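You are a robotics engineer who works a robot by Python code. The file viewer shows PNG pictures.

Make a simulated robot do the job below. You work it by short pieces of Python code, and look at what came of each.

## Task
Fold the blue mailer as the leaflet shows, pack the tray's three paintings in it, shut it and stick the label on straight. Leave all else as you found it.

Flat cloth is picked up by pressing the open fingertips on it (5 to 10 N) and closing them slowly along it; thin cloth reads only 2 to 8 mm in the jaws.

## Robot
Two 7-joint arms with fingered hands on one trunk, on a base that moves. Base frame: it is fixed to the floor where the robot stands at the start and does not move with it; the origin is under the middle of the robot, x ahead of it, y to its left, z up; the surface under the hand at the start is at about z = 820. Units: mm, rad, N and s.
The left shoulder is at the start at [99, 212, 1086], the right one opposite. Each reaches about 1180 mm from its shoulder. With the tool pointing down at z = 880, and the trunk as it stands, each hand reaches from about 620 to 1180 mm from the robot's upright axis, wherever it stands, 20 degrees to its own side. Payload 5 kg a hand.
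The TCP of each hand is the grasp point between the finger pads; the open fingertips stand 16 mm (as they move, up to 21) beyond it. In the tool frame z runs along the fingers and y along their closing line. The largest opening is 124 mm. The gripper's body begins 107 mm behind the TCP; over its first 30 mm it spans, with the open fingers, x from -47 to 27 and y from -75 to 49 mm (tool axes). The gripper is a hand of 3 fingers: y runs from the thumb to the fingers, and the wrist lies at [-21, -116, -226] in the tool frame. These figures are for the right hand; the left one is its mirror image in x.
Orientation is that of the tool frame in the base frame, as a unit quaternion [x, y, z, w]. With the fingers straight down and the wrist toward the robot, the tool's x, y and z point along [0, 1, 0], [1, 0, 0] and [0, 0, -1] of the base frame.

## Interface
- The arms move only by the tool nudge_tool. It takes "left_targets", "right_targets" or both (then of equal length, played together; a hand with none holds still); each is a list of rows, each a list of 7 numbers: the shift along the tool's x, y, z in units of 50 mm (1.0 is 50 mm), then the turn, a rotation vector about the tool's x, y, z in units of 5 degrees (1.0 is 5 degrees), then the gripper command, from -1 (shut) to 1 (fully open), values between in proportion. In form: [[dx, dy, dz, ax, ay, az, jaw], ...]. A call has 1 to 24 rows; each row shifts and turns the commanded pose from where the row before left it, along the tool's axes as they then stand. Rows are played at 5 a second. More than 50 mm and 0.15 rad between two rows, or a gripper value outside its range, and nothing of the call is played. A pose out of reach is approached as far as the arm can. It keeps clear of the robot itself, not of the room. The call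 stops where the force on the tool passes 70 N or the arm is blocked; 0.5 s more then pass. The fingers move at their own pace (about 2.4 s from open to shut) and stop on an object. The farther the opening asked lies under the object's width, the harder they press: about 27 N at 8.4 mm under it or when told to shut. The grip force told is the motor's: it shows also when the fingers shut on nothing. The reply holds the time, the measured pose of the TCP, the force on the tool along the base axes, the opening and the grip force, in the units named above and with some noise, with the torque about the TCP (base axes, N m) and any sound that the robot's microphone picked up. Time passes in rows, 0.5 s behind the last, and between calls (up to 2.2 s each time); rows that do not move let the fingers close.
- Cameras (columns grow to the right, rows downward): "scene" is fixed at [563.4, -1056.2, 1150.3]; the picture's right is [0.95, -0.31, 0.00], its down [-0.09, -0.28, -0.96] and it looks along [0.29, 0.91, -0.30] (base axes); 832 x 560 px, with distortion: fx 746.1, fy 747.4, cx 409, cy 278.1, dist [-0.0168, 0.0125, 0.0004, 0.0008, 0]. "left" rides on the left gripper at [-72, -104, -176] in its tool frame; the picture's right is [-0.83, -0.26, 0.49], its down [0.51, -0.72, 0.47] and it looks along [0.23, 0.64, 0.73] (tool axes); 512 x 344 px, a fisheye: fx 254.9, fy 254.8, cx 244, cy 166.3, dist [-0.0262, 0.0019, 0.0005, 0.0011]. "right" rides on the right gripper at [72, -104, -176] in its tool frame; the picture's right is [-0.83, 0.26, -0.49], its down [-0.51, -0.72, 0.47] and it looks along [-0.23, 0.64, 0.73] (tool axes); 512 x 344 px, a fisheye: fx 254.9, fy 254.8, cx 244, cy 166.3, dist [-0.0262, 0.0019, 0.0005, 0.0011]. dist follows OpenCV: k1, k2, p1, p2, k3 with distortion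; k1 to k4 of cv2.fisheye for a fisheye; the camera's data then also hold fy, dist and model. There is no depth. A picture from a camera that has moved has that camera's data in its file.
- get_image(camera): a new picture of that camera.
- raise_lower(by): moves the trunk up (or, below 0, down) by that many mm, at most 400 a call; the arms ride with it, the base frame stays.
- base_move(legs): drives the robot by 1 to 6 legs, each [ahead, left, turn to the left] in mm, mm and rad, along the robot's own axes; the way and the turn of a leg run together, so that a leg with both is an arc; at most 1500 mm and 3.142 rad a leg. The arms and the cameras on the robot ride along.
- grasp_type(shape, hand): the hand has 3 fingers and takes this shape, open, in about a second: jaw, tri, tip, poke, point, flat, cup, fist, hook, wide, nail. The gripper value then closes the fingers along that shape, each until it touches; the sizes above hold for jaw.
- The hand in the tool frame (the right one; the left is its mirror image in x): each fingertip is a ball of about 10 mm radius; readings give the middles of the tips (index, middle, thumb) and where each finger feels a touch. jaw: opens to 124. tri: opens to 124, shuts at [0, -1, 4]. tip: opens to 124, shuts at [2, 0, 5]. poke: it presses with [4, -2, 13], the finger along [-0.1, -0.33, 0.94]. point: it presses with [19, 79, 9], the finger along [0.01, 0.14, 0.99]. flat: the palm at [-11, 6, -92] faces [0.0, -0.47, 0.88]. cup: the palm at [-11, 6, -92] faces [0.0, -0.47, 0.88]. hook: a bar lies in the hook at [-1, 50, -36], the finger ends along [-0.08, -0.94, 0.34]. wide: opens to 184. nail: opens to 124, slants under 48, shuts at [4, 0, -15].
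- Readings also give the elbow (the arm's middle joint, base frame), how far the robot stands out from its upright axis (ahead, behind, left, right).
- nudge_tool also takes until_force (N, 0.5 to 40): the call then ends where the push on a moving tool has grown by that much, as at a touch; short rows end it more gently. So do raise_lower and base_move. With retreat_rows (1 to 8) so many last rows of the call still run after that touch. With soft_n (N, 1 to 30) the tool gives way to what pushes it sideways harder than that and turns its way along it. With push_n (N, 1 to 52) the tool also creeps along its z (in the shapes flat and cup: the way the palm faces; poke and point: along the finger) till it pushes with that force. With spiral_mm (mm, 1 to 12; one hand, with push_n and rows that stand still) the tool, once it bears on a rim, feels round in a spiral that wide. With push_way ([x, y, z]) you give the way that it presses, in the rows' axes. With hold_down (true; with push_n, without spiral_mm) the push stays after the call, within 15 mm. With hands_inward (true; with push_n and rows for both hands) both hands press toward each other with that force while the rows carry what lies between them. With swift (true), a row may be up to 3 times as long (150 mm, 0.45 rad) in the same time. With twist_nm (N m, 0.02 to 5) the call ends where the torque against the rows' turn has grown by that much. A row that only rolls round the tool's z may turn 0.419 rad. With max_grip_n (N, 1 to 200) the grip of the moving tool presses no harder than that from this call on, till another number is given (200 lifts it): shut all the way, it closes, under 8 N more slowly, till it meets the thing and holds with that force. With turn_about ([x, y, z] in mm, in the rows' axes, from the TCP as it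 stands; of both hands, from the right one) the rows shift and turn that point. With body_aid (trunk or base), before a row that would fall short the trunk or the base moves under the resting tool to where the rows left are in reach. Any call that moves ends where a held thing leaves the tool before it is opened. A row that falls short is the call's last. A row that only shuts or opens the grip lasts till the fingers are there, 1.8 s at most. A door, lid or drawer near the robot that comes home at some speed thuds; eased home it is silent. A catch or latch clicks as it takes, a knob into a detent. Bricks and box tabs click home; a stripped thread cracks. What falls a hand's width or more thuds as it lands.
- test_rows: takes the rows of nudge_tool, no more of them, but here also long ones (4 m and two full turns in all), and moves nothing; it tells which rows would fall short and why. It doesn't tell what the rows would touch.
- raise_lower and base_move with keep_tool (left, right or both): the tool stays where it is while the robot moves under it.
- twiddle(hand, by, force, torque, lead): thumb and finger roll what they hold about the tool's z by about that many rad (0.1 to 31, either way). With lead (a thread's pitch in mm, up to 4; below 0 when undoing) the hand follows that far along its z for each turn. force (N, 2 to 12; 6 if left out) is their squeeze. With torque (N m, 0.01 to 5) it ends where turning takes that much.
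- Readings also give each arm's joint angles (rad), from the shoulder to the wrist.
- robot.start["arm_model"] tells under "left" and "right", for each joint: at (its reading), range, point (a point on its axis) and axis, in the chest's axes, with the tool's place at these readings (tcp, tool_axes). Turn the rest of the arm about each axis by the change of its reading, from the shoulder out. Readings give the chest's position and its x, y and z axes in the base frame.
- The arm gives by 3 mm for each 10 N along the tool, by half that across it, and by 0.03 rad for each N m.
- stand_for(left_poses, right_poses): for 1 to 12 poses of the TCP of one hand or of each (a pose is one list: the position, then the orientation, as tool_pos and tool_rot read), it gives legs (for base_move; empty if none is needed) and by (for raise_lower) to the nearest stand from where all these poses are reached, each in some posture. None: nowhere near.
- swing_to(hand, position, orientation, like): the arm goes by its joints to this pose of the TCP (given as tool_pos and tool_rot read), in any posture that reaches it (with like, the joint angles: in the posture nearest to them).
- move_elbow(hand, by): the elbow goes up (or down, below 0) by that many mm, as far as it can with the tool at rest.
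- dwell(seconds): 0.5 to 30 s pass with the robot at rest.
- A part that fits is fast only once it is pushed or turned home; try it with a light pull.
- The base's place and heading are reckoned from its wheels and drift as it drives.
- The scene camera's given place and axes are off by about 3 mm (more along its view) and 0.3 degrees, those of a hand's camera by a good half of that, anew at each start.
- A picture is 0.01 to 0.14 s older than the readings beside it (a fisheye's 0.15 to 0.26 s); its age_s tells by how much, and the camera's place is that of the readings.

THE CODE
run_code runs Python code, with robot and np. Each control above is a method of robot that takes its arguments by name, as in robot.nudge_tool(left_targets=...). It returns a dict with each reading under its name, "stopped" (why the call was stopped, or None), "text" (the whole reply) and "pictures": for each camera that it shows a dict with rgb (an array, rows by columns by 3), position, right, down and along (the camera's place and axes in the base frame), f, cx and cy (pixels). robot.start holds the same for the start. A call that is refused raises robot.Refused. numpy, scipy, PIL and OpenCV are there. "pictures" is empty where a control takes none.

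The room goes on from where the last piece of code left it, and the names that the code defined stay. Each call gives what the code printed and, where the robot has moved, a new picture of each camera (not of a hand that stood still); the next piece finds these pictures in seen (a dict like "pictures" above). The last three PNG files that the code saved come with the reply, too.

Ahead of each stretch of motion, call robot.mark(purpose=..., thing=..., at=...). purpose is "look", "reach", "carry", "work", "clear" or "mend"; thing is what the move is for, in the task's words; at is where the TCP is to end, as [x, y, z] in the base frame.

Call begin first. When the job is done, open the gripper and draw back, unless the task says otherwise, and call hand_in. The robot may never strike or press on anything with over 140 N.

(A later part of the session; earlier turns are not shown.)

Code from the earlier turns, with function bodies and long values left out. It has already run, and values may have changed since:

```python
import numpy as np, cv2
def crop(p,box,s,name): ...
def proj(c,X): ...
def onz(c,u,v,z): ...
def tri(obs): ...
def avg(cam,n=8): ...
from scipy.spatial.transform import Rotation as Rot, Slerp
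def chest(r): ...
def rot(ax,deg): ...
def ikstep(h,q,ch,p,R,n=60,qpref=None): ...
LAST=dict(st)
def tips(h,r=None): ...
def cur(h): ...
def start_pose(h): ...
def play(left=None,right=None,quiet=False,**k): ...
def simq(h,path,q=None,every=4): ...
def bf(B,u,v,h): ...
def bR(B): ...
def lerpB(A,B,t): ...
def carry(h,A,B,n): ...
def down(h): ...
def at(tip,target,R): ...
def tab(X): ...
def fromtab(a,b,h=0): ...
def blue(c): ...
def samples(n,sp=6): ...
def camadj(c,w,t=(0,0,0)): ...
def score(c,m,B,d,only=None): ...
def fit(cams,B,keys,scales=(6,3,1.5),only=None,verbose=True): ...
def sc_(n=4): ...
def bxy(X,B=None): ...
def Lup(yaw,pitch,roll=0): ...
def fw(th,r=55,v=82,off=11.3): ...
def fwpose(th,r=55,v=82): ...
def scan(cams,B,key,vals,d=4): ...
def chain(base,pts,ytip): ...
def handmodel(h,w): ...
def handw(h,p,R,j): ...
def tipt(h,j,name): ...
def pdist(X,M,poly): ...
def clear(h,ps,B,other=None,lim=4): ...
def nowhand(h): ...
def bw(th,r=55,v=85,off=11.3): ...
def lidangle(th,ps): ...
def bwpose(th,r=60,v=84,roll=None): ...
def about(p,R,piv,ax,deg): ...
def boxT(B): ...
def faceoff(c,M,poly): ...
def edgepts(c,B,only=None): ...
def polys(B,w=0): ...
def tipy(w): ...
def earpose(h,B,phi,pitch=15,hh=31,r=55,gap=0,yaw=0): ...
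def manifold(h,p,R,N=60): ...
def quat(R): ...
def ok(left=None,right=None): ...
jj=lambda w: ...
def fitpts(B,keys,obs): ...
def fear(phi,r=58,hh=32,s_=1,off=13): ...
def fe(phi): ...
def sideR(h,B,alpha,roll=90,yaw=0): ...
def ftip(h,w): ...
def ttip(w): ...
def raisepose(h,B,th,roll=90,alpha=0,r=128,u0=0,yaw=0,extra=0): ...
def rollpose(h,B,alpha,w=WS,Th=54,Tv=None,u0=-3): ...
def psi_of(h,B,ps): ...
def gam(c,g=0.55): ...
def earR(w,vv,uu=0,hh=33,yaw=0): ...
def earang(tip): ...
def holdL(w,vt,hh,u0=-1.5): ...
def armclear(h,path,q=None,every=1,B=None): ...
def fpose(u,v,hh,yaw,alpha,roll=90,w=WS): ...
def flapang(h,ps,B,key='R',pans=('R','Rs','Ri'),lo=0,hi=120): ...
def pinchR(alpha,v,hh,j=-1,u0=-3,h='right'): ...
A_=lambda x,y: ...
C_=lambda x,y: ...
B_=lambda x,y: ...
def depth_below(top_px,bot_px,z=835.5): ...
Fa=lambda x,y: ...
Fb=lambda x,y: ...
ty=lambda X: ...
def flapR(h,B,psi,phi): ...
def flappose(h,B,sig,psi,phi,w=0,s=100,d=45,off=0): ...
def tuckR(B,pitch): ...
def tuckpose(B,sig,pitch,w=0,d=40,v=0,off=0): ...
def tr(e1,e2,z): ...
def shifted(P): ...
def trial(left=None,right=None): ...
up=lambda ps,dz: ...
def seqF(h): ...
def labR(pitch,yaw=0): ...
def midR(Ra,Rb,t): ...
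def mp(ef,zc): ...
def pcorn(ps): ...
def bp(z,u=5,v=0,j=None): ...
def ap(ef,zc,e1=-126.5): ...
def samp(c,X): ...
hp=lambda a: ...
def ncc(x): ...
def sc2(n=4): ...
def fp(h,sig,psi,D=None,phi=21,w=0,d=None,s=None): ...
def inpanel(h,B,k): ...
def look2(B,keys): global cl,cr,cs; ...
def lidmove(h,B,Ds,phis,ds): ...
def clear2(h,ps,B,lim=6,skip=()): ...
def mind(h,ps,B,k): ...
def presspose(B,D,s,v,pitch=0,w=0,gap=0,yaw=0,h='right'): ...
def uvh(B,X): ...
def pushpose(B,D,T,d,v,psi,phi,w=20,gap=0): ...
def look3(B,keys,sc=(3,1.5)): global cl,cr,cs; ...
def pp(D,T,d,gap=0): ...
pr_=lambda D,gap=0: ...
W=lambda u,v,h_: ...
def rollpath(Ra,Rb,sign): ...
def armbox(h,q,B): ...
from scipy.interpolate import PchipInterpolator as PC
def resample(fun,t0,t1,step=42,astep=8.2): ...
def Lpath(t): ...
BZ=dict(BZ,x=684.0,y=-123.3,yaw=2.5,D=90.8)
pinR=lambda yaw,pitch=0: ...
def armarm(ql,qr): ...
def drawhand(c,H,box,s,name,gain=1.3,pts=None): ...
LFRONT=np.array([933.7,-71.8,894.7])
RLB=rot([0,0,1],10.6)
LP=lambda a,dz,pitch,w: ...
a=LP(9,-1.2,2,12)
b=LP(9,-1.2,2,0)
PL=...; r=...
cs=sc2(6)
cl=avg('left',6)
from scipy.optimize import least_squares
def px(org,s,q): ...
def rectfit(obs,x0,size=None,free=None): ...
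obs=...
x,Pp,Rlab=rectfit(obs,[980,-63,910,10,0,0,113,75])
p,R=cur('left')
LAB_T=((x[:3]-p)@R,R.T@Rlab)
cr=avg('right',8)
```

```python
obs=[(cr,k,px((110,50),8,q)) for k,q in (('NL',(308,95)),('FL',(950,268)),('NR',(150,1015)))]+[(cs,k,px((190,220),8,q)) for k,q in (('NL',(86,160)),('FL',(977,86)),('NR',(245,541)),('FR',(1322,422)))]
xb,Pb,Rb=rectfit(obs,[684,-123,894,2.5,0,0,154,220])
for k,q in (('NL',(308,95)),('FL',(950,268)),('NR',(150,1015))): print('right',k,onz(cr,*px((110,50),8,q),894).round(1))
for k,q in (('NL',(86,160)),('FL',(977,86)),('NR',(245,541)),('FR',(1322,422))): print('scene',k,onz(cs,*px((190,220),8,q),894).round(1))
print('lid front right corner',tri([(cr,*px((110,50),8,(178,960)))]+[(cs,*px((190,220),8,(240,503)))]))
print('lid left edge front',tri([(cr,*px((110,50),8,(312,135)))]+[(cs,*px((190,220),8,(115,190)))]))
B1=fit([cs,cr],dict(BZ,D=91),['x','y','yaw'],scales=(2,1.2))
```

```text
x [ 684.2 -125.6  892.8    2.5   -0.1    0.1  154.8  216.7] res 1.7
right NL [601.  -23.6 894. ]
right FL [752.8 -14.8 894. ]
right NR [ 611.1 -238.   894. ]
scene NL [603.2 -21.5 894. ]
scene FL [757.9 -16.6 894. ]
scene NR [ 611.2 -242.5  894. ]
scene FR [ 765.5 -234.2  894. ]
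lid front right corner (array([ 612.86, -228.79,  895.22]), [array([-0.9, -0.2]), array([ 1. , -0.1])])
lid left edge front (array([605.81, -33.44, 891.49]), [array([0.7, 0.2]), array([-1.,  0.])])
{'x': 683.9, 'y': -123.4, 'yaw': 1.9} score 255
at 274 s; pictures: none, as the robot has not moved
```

```python
BZ=dict(BZ,x=683.5,y=-126.5,yaw=2.5,D=90.8); uu,vv,hh=bR(BZ).T
LL,LW=114,76; ZL=893.2
def labpose(B,theta,up=0,du=0,dv=0,T_=None):
    T_=T_ or LAB_T
    Rl_=bR(B)@rot([0,1,0],theta); far=bf(B,LL/2+du,-20.2+dv,0); far[2]=ZL+up
    c=far-Rl_[:,0]*LL/2; R=Rl_@T_[1].T
    return (c-R@T_[0],R,-1)
def labcorners(p,R,T_=None):
    T_=T_ or LAB_T
    return np.array([p+R@(T_[0]+T_[1]@[a*LL/2,b*LW/2,0]) for a,b in ((-1,1),(-1,-1),(1,-1),(1,1))])
def joints(p,R,w=0):
    return np.array([p+R@[x,y+w/2*k,z] for x in (16,-9) for y,z,k in ((31,-4,0.9),(51,-35,0.6),(42,-98,0))])
ph,Rh,_=labpose(BZ,25,up=9); pl,Rl=start_pose('left'); print(ph.round(1))
K=[(0,pl),(0.14,(916,-75,938)),(0.3,(884,-84,964)),(0.5,(815,-108,974)),(0.78,(705,-140,968)),(1,ph)]
sp=PC([k[0] for k in K],np.array([k[1] for k in K],float))
Cpath=lambda t:(sp(t),midR(Rl,Rh,min(1,t/0.6)),-1)
PL=resample(Cpath,0,0.96,step=36)+[Cpath(0.995),Cpath(1)]
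pr0,Rr0=start_pose('right'); Rp=pinR(65); prh=W(55,-38,135)
n=len(PL); PR=[(pr0,Rr0,-1)]*(n-7)+[(pr0+(prh-pr0)*t,Rp,-1) for t in (0.15,0.38,0.6,0.8,0.95,0.995,1)]
ql=np.array(LAST['left_joint angles']); qr=np.array(LAST['right_joint angles'])
for i,(a,b) in enumerate(zip(PL,PR)):
    ql,e1=ikstep('left',ql,chest(LAST),a[0],a[1],15); qr,e2=ikstep('right',qr,chest(LAST),b[0],b[1],15)
    J=joints(a[0],a[1]); C_=labcorners(a[0],a[1])
    print(i,a[0].round(0),'low %.0f at x %.0f'%(J[:,2].min()-10.5,J[:,0].min()-10),'far',C_[2:].mean(0).round(0),ql.round(2),armarm(ql,qr),armbox('left',ql,BZ)[:2],round(e1+e2,3),clear('left',a,BZ,other=handw('right',*b),lim=15))
print(qr.round(2),ok(left=PL,right=PR))
```

```text
[ 647.7 -146.4  946.9]
0 [915. -75. 939.] low 883 at x 802 far [1018.  -60.  930.] [ 2.17  0.34 -1.52  1.4   0.84 -1.24 -2.  ] 224 (114, 186) 0.0 []
1 [890. -82. 962.] low 911 at x 774 far [991. -71. 942.] [ 2.21  0.36 -1.49  1.44  0.99 -1.32 -2.08] 210 (148, 212) 0.0 []
2 [857. -93. 970.] low 923 at x 740 far [957. -85. 942.] [ 2.23  0.37 -1.46  1.49  1.08 -1.39 -2.1 ] 199 (168, 226) 0.0 []
3 [ 824. -105.  974.] low 931 at x 707 far [922. -99. 939.] [ 2.24  0.39 -1.44  1.55  1.16 -1.46 -2.09] 190 (181, 234) 0.0 []
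4 [ 791. -116.  974.] low 934 at x 674 far [ 885. -113.  932.] [ 2.25  0.4  -1.43  1.61  1.23 -1.51 -2.08] 163 (191, 237) 0.0 []
5 [ 757. -127.  972.] low 934 at x 641 far [ 851. -125.  928.] [ 2.25  0.41 -1.42  1.69  1.26 -1.55 -2.03] 130 (197, 239) 0.0 []
6 [ 723. -136.  970.] low 932 at x 607 far [ 817. -134.  925.] [ 2.25  0.43 -1.42  1.78  1.26 -1.57 -1.96] 111 (202, 239) 0.0 []
7 [ 689. -142.  965.] low 927 at x 573 far [ 782. -140.  920.] [ 2.24  0.45 -1.42  1.88  1.26 -1.6  -1.89] 112 (207, 239) 0.0 ['thumbtip-other.index 21']
8 [ 656. -146.  952.] low 914 at x 540 far [ 750. -144.  907.] [ 2.23  0.47 -1.42  1.96  1.25 -1.61 -1.82] 124 (207, 234) 0.0 []
9 [ 649. -146.  948.] low 910 at x 533 far [ 742. -144.  903.] [ 2.22  0.47 -1.43  1.99  1.24 -1.61 -1.8 ] 125 (206, 232) 0.0 []
10 [ 648. -146.  947.] low 909 at x 531 far [ 741. -144.  902.] [ 2.22  0.48 -1.43  1.99  1.24 -1.61 -1.8 ] 125 (206, 232) 0.0 []
right right hand would fall short: row 8, 9, 10 (row 8: the arm would meet the other arm; short by 31.0 mm and 0.0 rad; the last pose is in reach with the trunk moved by -100.0 mm; with body_aid the robot looks for a place from which the rows are in reach)
[ 1.91  0.6  -0.92  1.6   1.4  -1.4  -0.13] False
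at 274 s; pictures: scene
```

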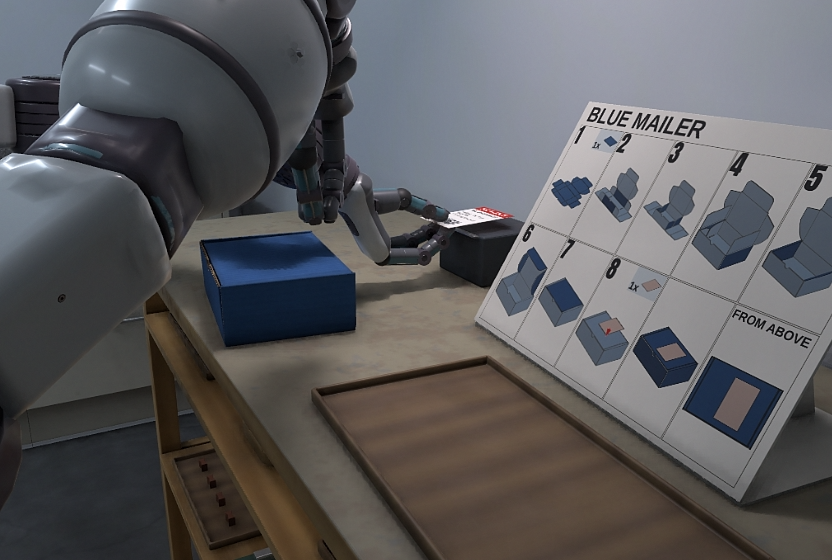

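```python
robot.mark(purpose='carry',thing='label',at=list(map(float,PL[-1][0])))
r=play(left=PL)
cs=sc2(8); cl=avg('left',8); cr=avg('right',8)
crop(np.clip(cl['rgb']*1.2,0,255).astype(np.uint8),(150,80,410,330),5,'a.png')
crop(np.clip(cr['rgb']*1.3,0,255).astype(np.uint8),(110,50,260,220),8,'b.png')
crop(np.clip(cs['rgb']*1.3,0,255).astype(np.uint8),(190,200,370,335),8,'c.png')
```

```text
t=276.6 stopped=None
 left pos [646.7, -145.6, 948.0] F [0.2, 0.4, -0.9] w 0.1 g 9.5 elbow [376.4, 246.5, 1094.6] q [ 2.22  0.48 -1.42  1.99  1.24 -1.61 -1.8 ]
 right pos [705.7, -307.2, 988.3] F [0.3, 0.2, 0.2] w 0.0 g 20.2 elbow [423.6, -714.1, 999.2] q [ 1.87  0.85 -0.81  1.74  1.56 -1.46 -0.21]
  | left_touch: [[-7.5, 0.2, 3.7], [15.6, -0.3, 4.6], [0.5, -1.8, 4.8]]
  | left joints allow a turn about the tool's z of: [2.443, -5.236]
at 277 s; pictures: scene, left, a.png, b.png, c.png
```

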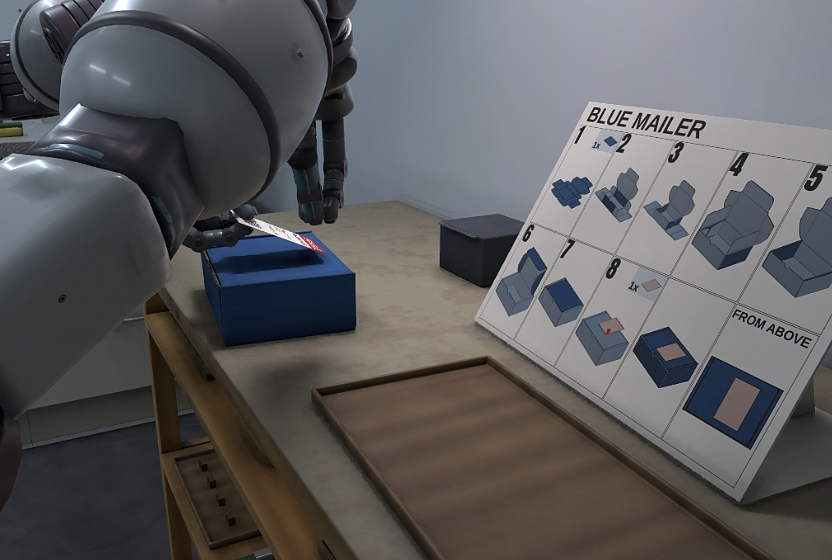

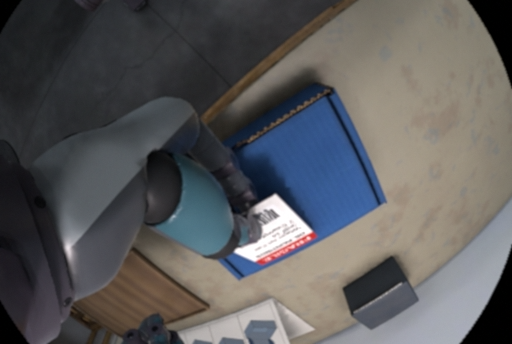

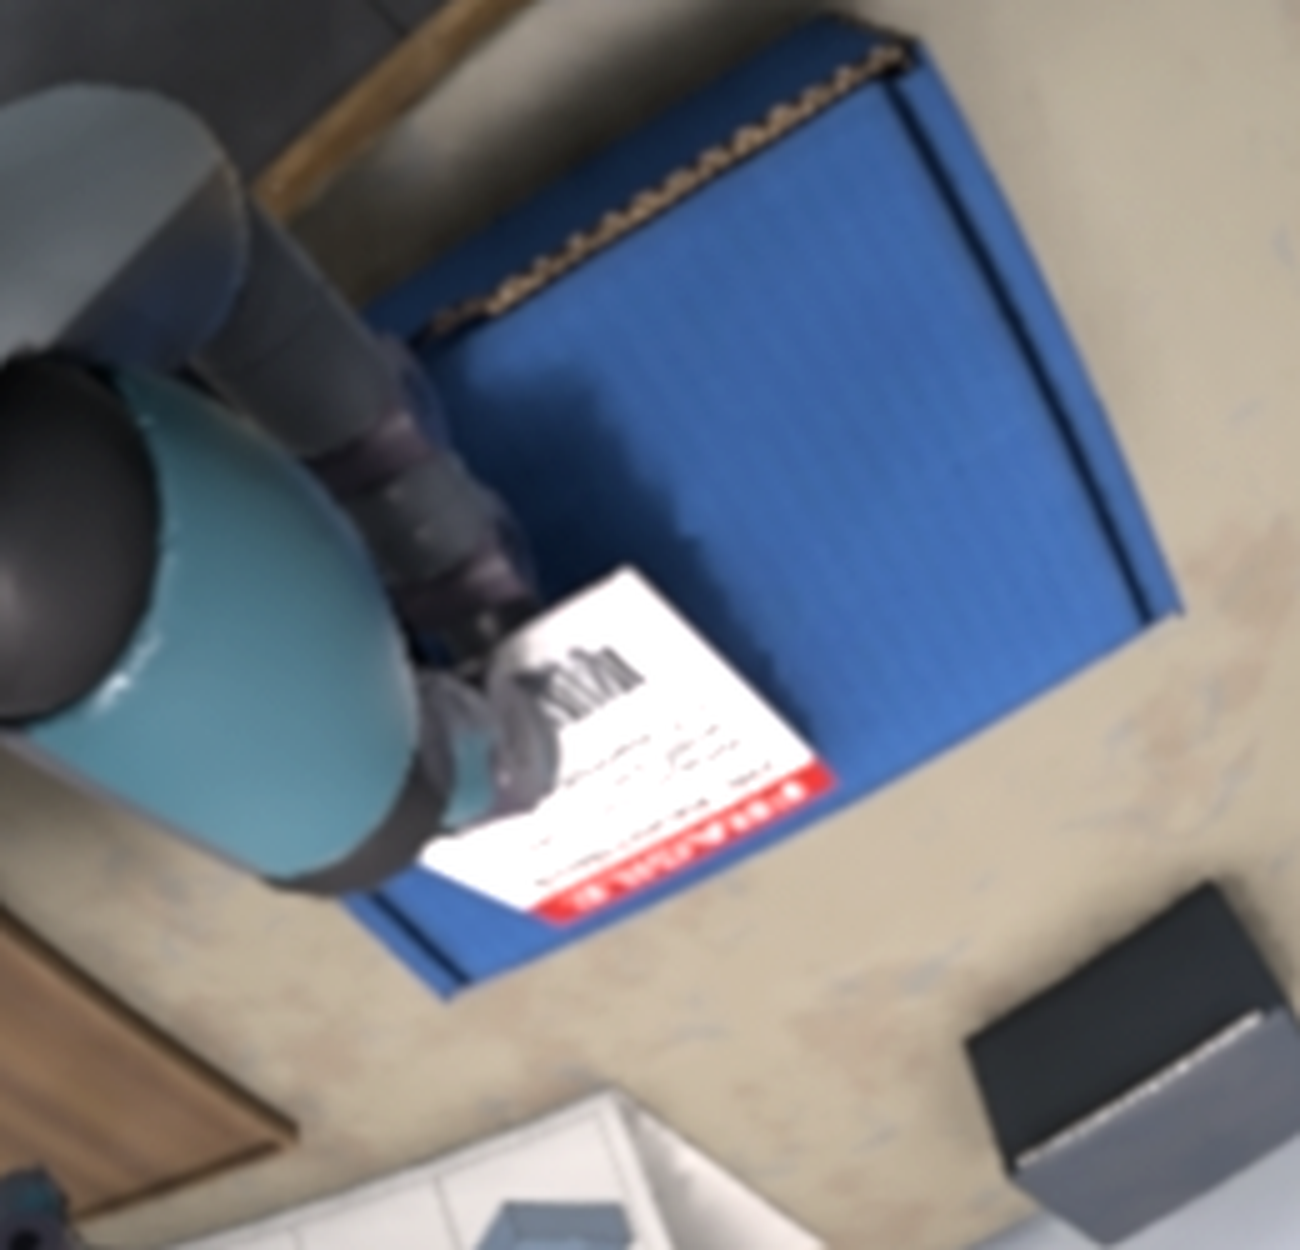

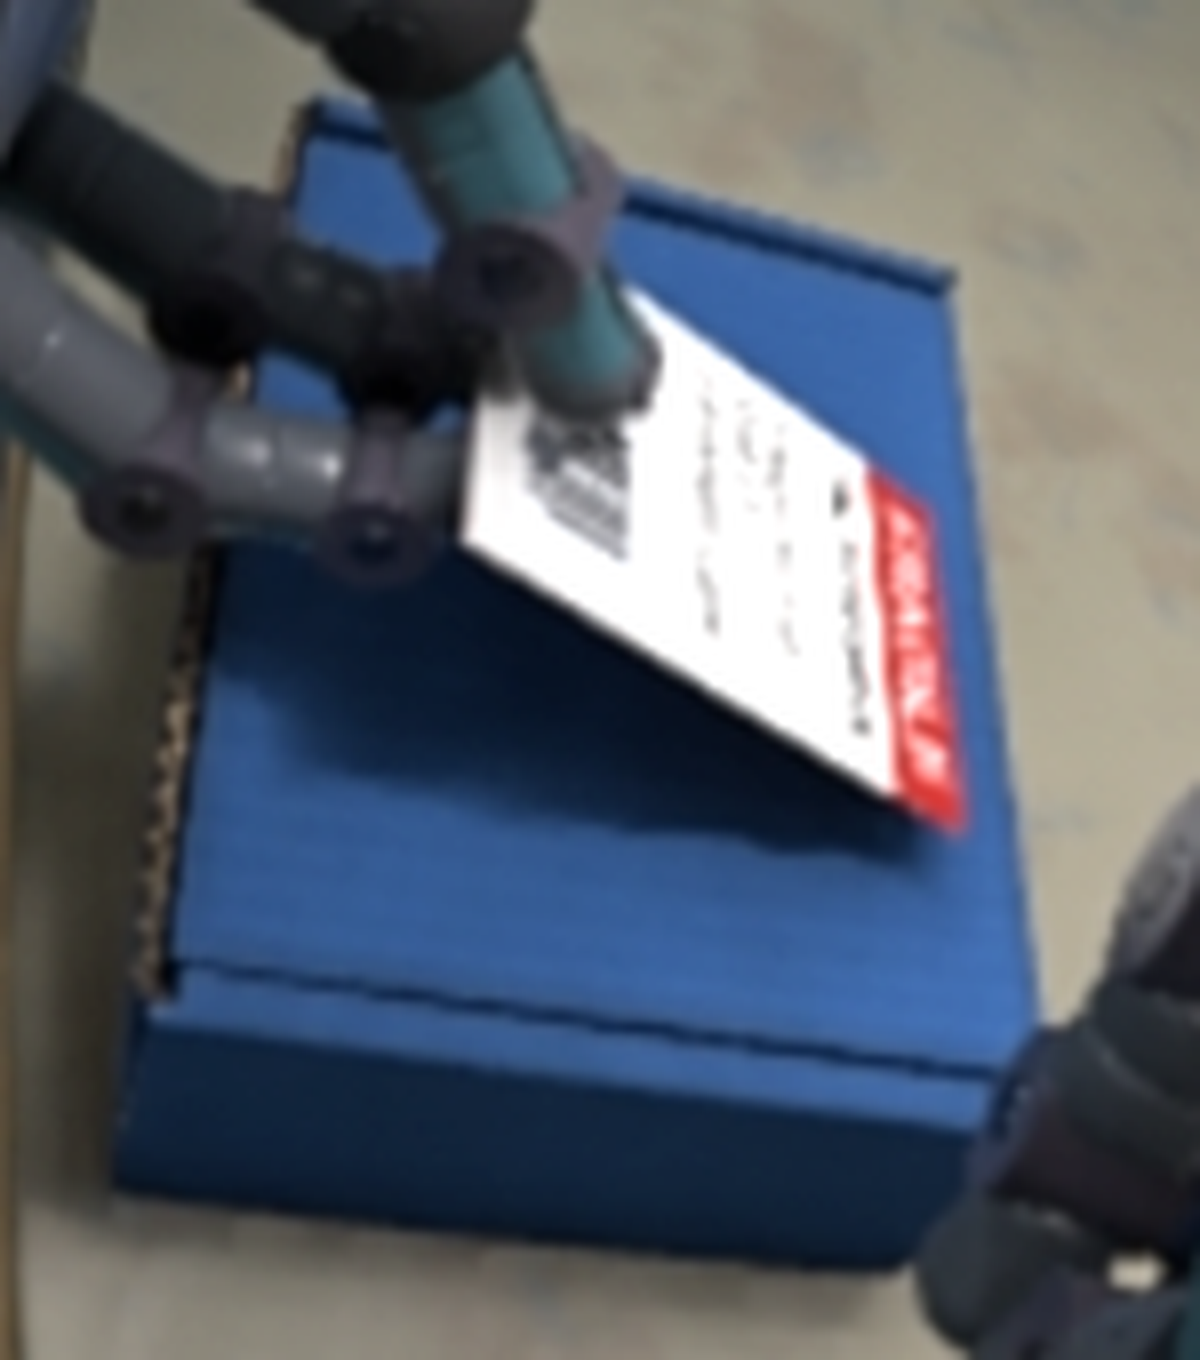

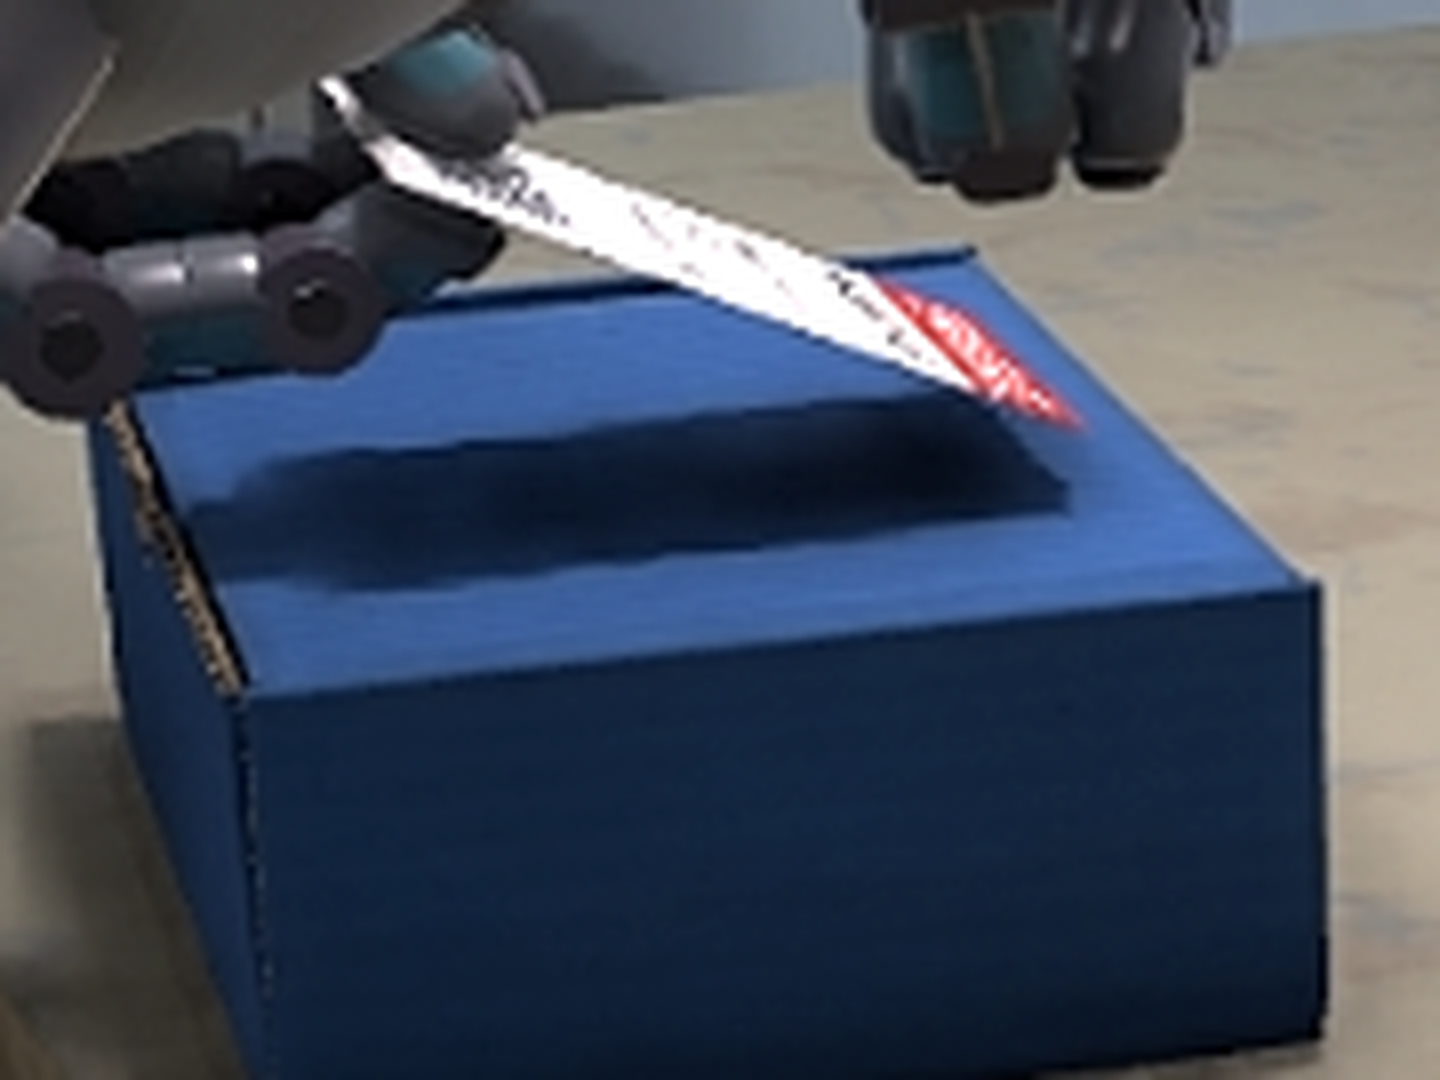

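```python
oL=lambda *a:[(cl,k,px((150,80),5,q)) for k,q in a]; oR=lambda *a:[(cr,k,px((110,50),8,q)) for k,q in a]; oS=lambda *a:[(cs,k,px((190,200),8,q)) for k,q in a]
bL=oL(('NL',(920,38)),('FL',(1187,612)),('FR',(447,1002))); bRr=oR(('NL',(308,95)),('FL',(957,268)),('NR',(150,1015))); bS=oS(('FL',(977,246)),('NR',(245,701)),('FR',(1322,582)),('NL',(86,320)))
lL=oL(('NL',(630,566)),('FL',(840,783)),('FR',(560,928))); lR=oR(('NR',(462,543)),('FL',(930,508)),('FR',(968,838))); lS=oS(('NL',(318,76)),('NR',(388,178)),('FL',(955,308)),('FR',(1088,428)))
for nm,b,l in (('all',bL+bRr+bS,lL+lR+lS),('L+S',bL+bS,lL+lS),('L+R',bL+bRr,lL+lR)):
    xb,Pb,Rb=rectfit(b,[684,-126,894,2.5,0,0,154,220]); xl,Pl,Rlab=rectfit(l,[690,-146,925,2.5,25,0,114,76])
    Rbz=rot([0,0,1],xb[3]); print(nm,{k:((v-xb[:3])@Rbz).round(1) for k,v in Pl.items()},'dyaw %.1f'%(xl[3]-xb[3]))
print([ (k,onz(c,*q,894).round(1)) for c,k,q in bL])
print(labcorners(*cur('left')).round(1))
print('shadow corner',onz(cs,*px((190,200),8,(1072,512)),893).round(1))
```

```text
x [ 684.1 -124.6  892.3    2.5   -0.     0.1  155.2  217.9] res 1.3
x [ 689.2 -146.3  928.8    2.7   24.5   -0.3  112.2   77. ] res 1.0
all {'NL': array([-47.2,  16.5,  59.7]), 'NR': array([-46.8, -60.6,  60. ]), 'FL': array([54.9, 16.8, 13.1]), 'FR': array([ 55.3, -60.2,  13.5])} dyaw 0.2
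x [ 684.3 -124.5  892.3    2.4    0.1    0.1  155.3  217.8] res 1.0
x [ 689.2 -146.1  929.     2.8   24.6   -0.5  111.7   76.8] res 0.9
L+S {'NL': array([-47.2,  16.3,  59.6]), 'NR': array([-46.4, -60.5,  60.2]), 'FL': array([54.4, 16.9, 13.1]), 'FR': array([ 55.1, -59.8,  13.7])} dyaw 0.4
x [ 683.3 -124.2  891.5    2.5   -0.8    0.2  154.   217.3] res 0.4
x [ 689.3 -146.2  928.2    2.5   24.2   -0.2  112.8   76.6] res 0.4
L+R {'NL': array([-46.4,  16. ,  59.7]), 'NR': array([-46.2, -60.7,  59.9]), 'FL': array([56.4, 16.1, 13.4]), 'FR': array([ 56.6, -60.5,  13.6])} dyaw 0.1
[('NL', array([600.9, -19.6, 894. ])), ('FL', array([754.8, -12.7, 894. ])), ('FR', array([ 763.1, -228.3,  894. ]))]
[[ 635.4 -110.   951.4]
 [ 638.8 -185.9  951.5]
 [ 742.1 -181.2  903.6]
 [ 738.7 -105.3  903.5]]
shadow corner [ 739.2 -184.   893. ]
at 277 s; pictures: none, as the robot has not moved
```

```python
BZ=dict(BZ,x=684.1,y=-124.5,yaw=2.5); uu,vv,hh=bR(BZ).T
pl,Rl=start_pose('left'); dl=uu*0.5+vv*1.7; Rl2=rot([0,0,1],-0.2)@Rl
PL=[(pl+dl*a-hh*b,Rl2,-1) for a,b in ((0.6,3),(1,7),(1,10.5),(1,12.8),(1,14))]
pr0,Rr0=start_pose('right'); Rp=pinR(65); pc=W(53.6,-21,0); pc[2]=913.8
sp=PC([0,0.45,0.8,1],np.array([pr0,W(44,-95,152),pc+hh*26-vv*10,pc+hh*4]))
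PR=[(sp(t),Rp,-1) for t in (0.13,0.3,0.47,0.64,0.8,0.92,0.99,1)]
for b in PR: print(uvh(BZ,b[0]).round(0),clear('right',b,BZ,other=handw('left',*PL[-1]),lim=12))
if ok(left=PL,right=PR):
    robot.mark(purpose='carry',thing='label',at=list(map(float,PL[-1][0])))
    r=play(left=PL,right=PR)
    cs=sc2(6); cl=avg('left',6); cr=avg('right',6)
    crop(np.clip(cl['rgb']*1.2,0,255).astype(np.uint8),(150,80,410,330),5,'a.png')
    crop(np.clip(cr['rgb']*1.3,0,255).astype(np.uint8),(60,60,340,330),4,'b.png')
    crop(np.clip(cs['rgb']*1.3,0,255).astype(np.uint8),(190,200,370,335),8,'c.png')
```

```text
[  25. -157.  167.] []
[  37. -124.  160.] []
[ 45. -91. 151.] []
[ 51. -55. 136.] []
[ 54. -31. 119.] []
[ 54. -23. 106.] []
[ 54. -21.  98.] ['indextip-D 8', 'middletip-B 11', 'middletip-D 8', 'thumbtip-D 7']
[ 54. -21.  97.] ['indextip-D 7', 'middletip-B 10', 'middletip-D 7', 'thumbtip-D 6']
t=279.3 stopped=None
 left pos [647.0, -145.1, 935.8] F [0.3, -0.8, 0.2] w 0.1 g 10.0 elbow [374.6, 247.8, 1088.9] q [ 2.2   0.48 -1.43  1.99  1.22 -1.6  -1.8 ]
 right pos [738.3, -142.5, 917.5] F [0.1, 0.7, -0.3] w 0.0 g 19.6 elbow [482.1, -594.9, 968.2] q [ 1.88  0.58 -0.96  1.61  1.36 -1.35 -0.11]
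  | left_touch: [[-8.3, 0.1, 4.1], [14.8, -0.2, 3.9], [0.6, -0.3, 3.6]]
  | left joints allow a turn about the tool's z of: [2.443, -5.236]
  | right joints allow a turn about the tool's z of: [1.396, -2.618]
at 279 s; pictures: scene, right, left, a.png, b.png, c.png
```

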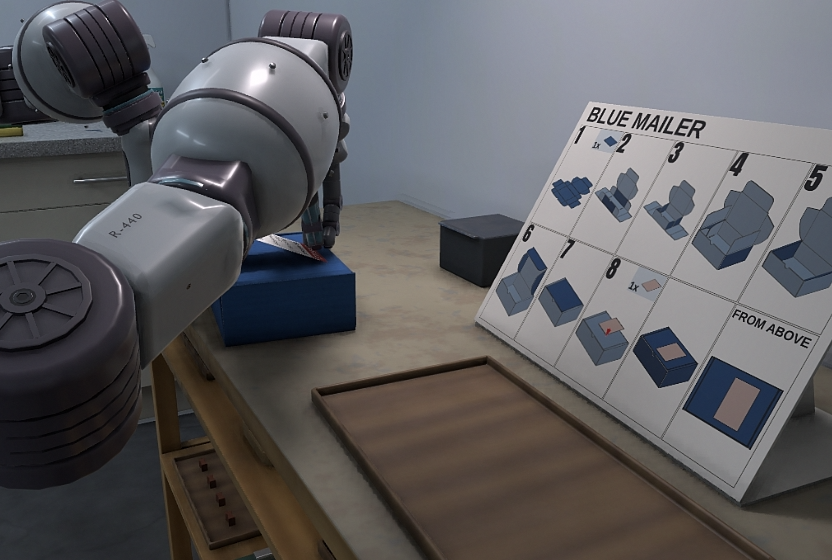

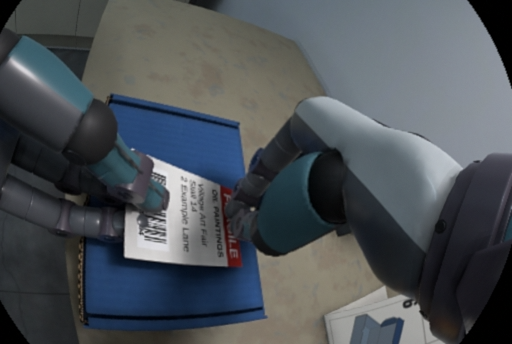

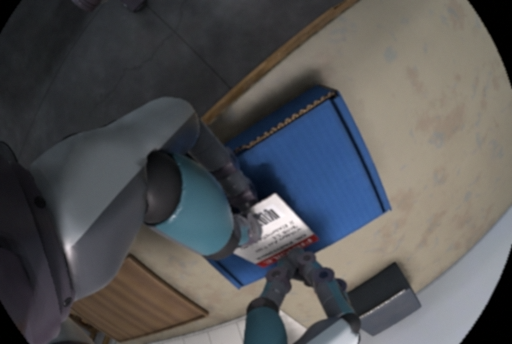

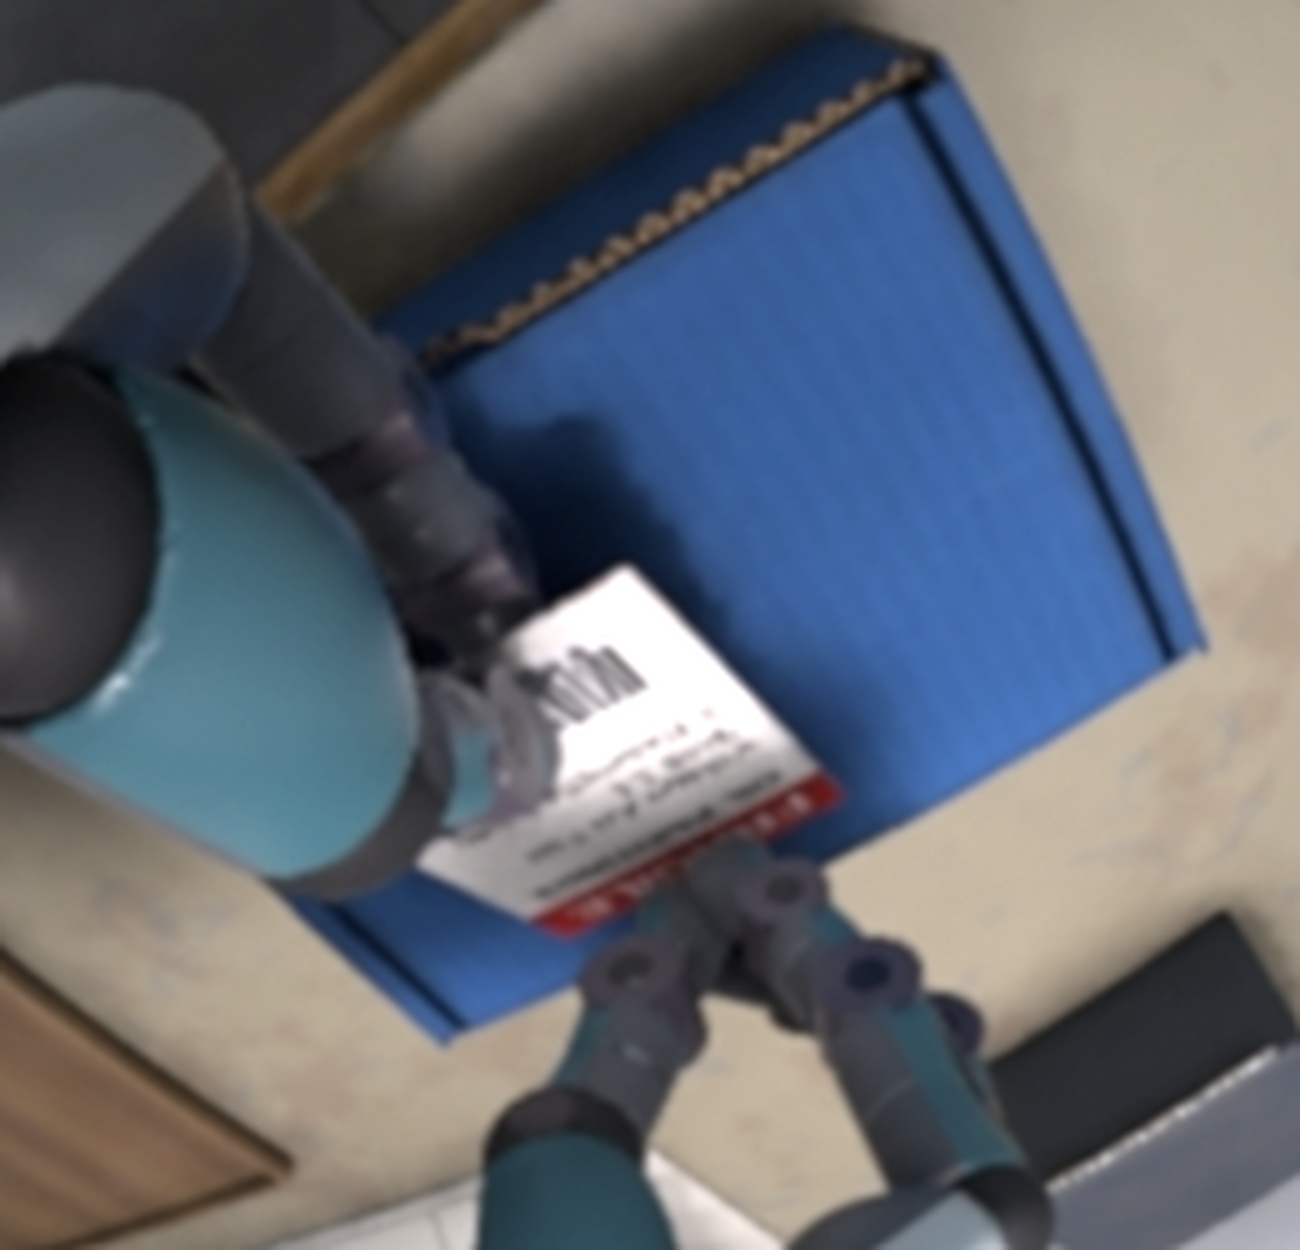

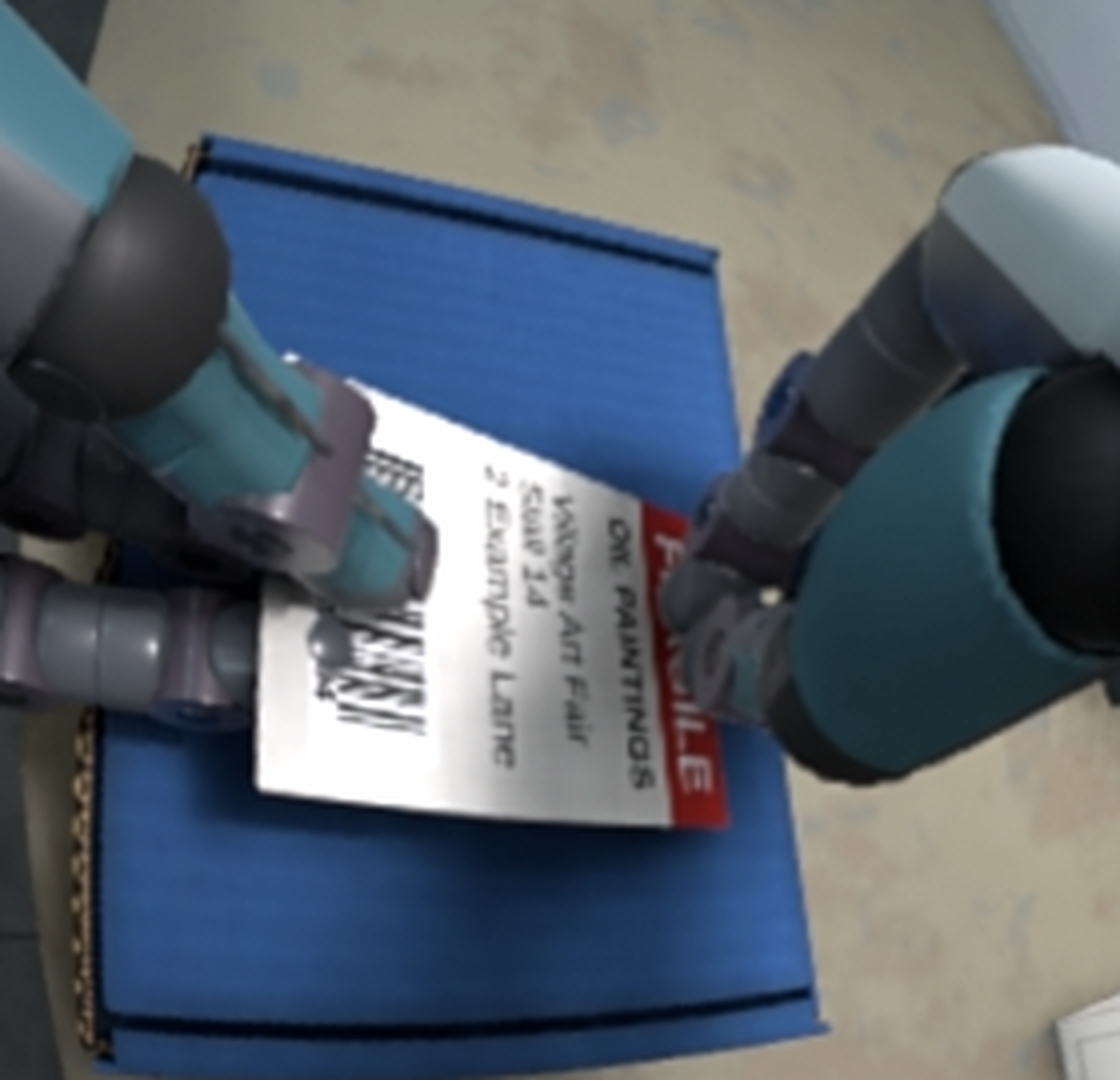

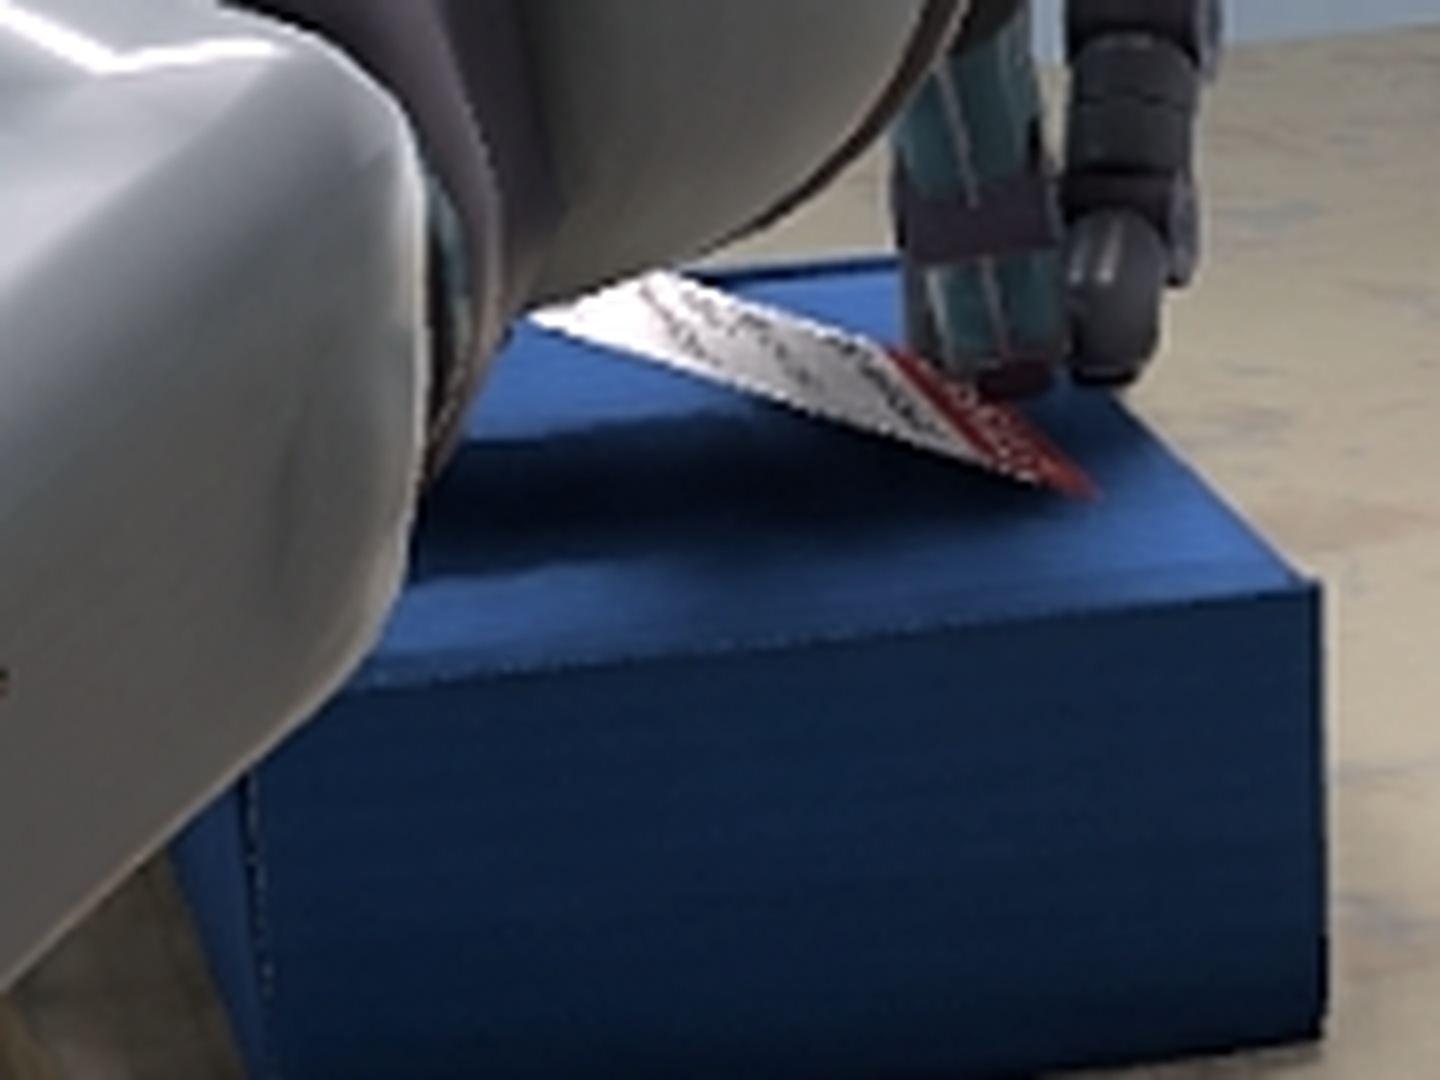

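```python
oR=lambda *a:[(cr,k,px((60,60),4,q)) for k,q in a]
b=oL(('NL',(942,52)),('FL',(1212,650)),('FR',(445,1047)))+oR(('NL',(203,133)),('FL',(718,248)),('FR',(832,1030)),('NR',(100,1064)))+oS(('FR',(1322,582)))
l=oL(('FL',(848,797)),('FR',(567,942)),('NL',(628,566)))+oR(('NR',(256,792)),('FR',(730,828)),('NL',(285,352)))+oS(('FR',(1103,498)))
xb,Pb,Rb=rectfit(b,[684,-126,894,2.5,0,0,154,220]); xl,Pl,Rlab=rectfit(l,[690,-146,925,2.5,25,0,114,76])
Rbz=rot([0,0,1],xb[3]); print({k:((v-xb[:3])@Rbz).round(1) for k,v in Pl.items()},'dyaw %.1f'%(xl[3]-xb[3]))
print(((tips('right')-xb[:3])@Rbz).round(1))
far=((Pl['FL']+Pl['FR'])/2-xb[:3])@Rbz
if abs(xl[3]-xb[3])<1.2 and abs(far[0]-56)<3 and abs(far[1]+20.2)<3:
    p,R=start_pose('right')
    robot.mark(purpose='work',thing='label',at=list(map(float,p-uu*3-hh*3)))
    r=play(right=[(p-uu*3,R,-1)]*5,push_n=2.5,hold_down=True)
    print(((tips('right')-xb[:3])@Rbz).round(1))
```

```text
x [ 684.6 -122.   892.6    2.6   -0.6    0.3  155.1  218.1] res 1.5
x [ 690.7 -143.1  916.2    3.    22.3    1.1  114.4   76.6] res 1.4
{'NL': array([-47.8,  16.5,  46.1]), 'NR': array([-47.8, -60. ,  44.7]), 'FL': array([58. , 17.3,  2.6]), 'FR': array([ 58. , -59.3,   1.2])} dyaw 0.4
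[[ 47.2 -12.8  19.2]
 [ 67.2 -26.2  22.3]
 [ 51.9 -26.7  22.3]]
t=280.5 stopped=None
 left pos [646.6, -145.2, 935.8] F [-1.5, -0.1, -0.4] w 0.1 g 10.0 elbow [376.2, 250.1, 1087.5] q [ 2.2   0.48 -1.43  1.99  1.22 -1.61 -1.8 ]
 right pos [735.8, -141.3, 917.1] F [1.5, -0.5, 1.5] w 0.0 g 20.1 elbow [481.9, -592.7, 969.1] q [ 1.87  0.58 -0.96  1.61  1.36 -1.35 -0.1 ]
  | left_mean force: [-1.07, 0.0, 0.02]
  | left_touch: [[-8.4, 0.3, 3.0], [14.8, 0.3, 3.8], [0.0, -1.6, 4.1]]
  | right_mean force: [1.71, -0.04, 3.04]
  | right joints allow a turn about the tool's z of: [1.222, -2.618]
[[ 44.8 -11.5  18.8]
 [ 64.8 -24.9  21.9]
 [ 49.5 -25.4  21.9]]
at 281 s; pictures: scene
```

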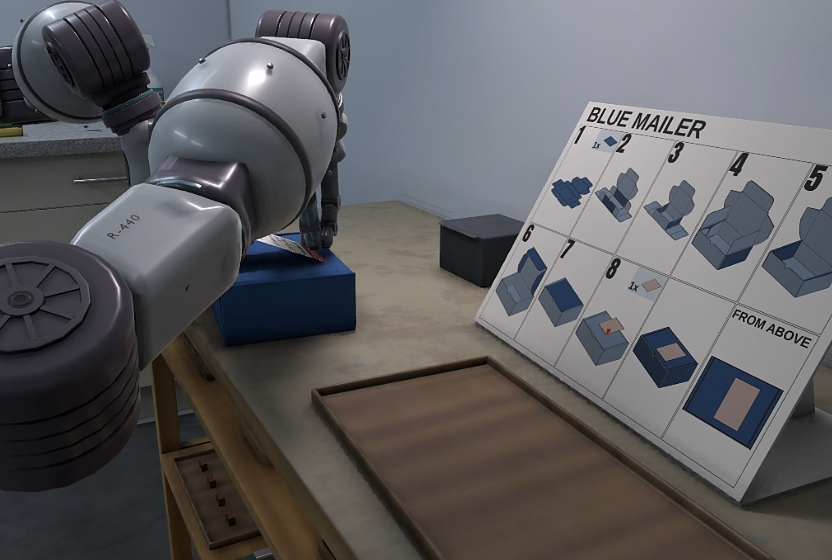

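```python
pl,Rl=start_pose('left')
PL=[(pl,Rl,jj(9))]+[(pl-uu*a+hh*b,Rl,jj(w)) for a,b,w in ((3,1,9),(8,2,9),(14,2.5,9),(20,3,9),(27,3,9),(36,4,9),(52,10,9),(75,26,13),(92,45,18))]
if ok(left=PL):
    robot.mark(purpose='clear',thing='label',at=list(map(float,PL[-1][0])))
    r=play(left=PL)
    cs=sc2(6); cl=avg('left',6); cr=avg('right',6)
    crop(np.clip(cl['rgb']*1.2,0,255).astype(np.uint8),(170,120,430,344),5,'a.png')
    crop(np.clip(cr['rgb']*1.3,0,255).astype(np.uint8),(60,60,340,340),4,'b.png')
    crop(np.clip(cs['rgb']*1.3,0,255).astype(np.uint8),(190,200,370,335),8,'c.png')
```

```text
t=283.8 stopped=None
 left pos [555.0, -148.8, 980.0] F [0.1, 0.4, -0.2] w 18.3 g 0.2 elbow [364.5, 260.1, 1114.6] q [ 2.26  0.51 -1.37  2.2   1.32 -1.71 -1.64]
 right pos [734.9, -142.2, 911.9] F [-0.5, 0.1, -0.2] w 0.0 g 20.5 elbow [479.0, -597.0, 969.5] q [ 1.86  0.58 -0.96  1.61  1.35 -1.35 -0.11]
  | left joints allow a turn about the tool's z of: [2.443, -4.887]
at 284 s; pictures: scene, right, left, a.png, b.png, c.png
```

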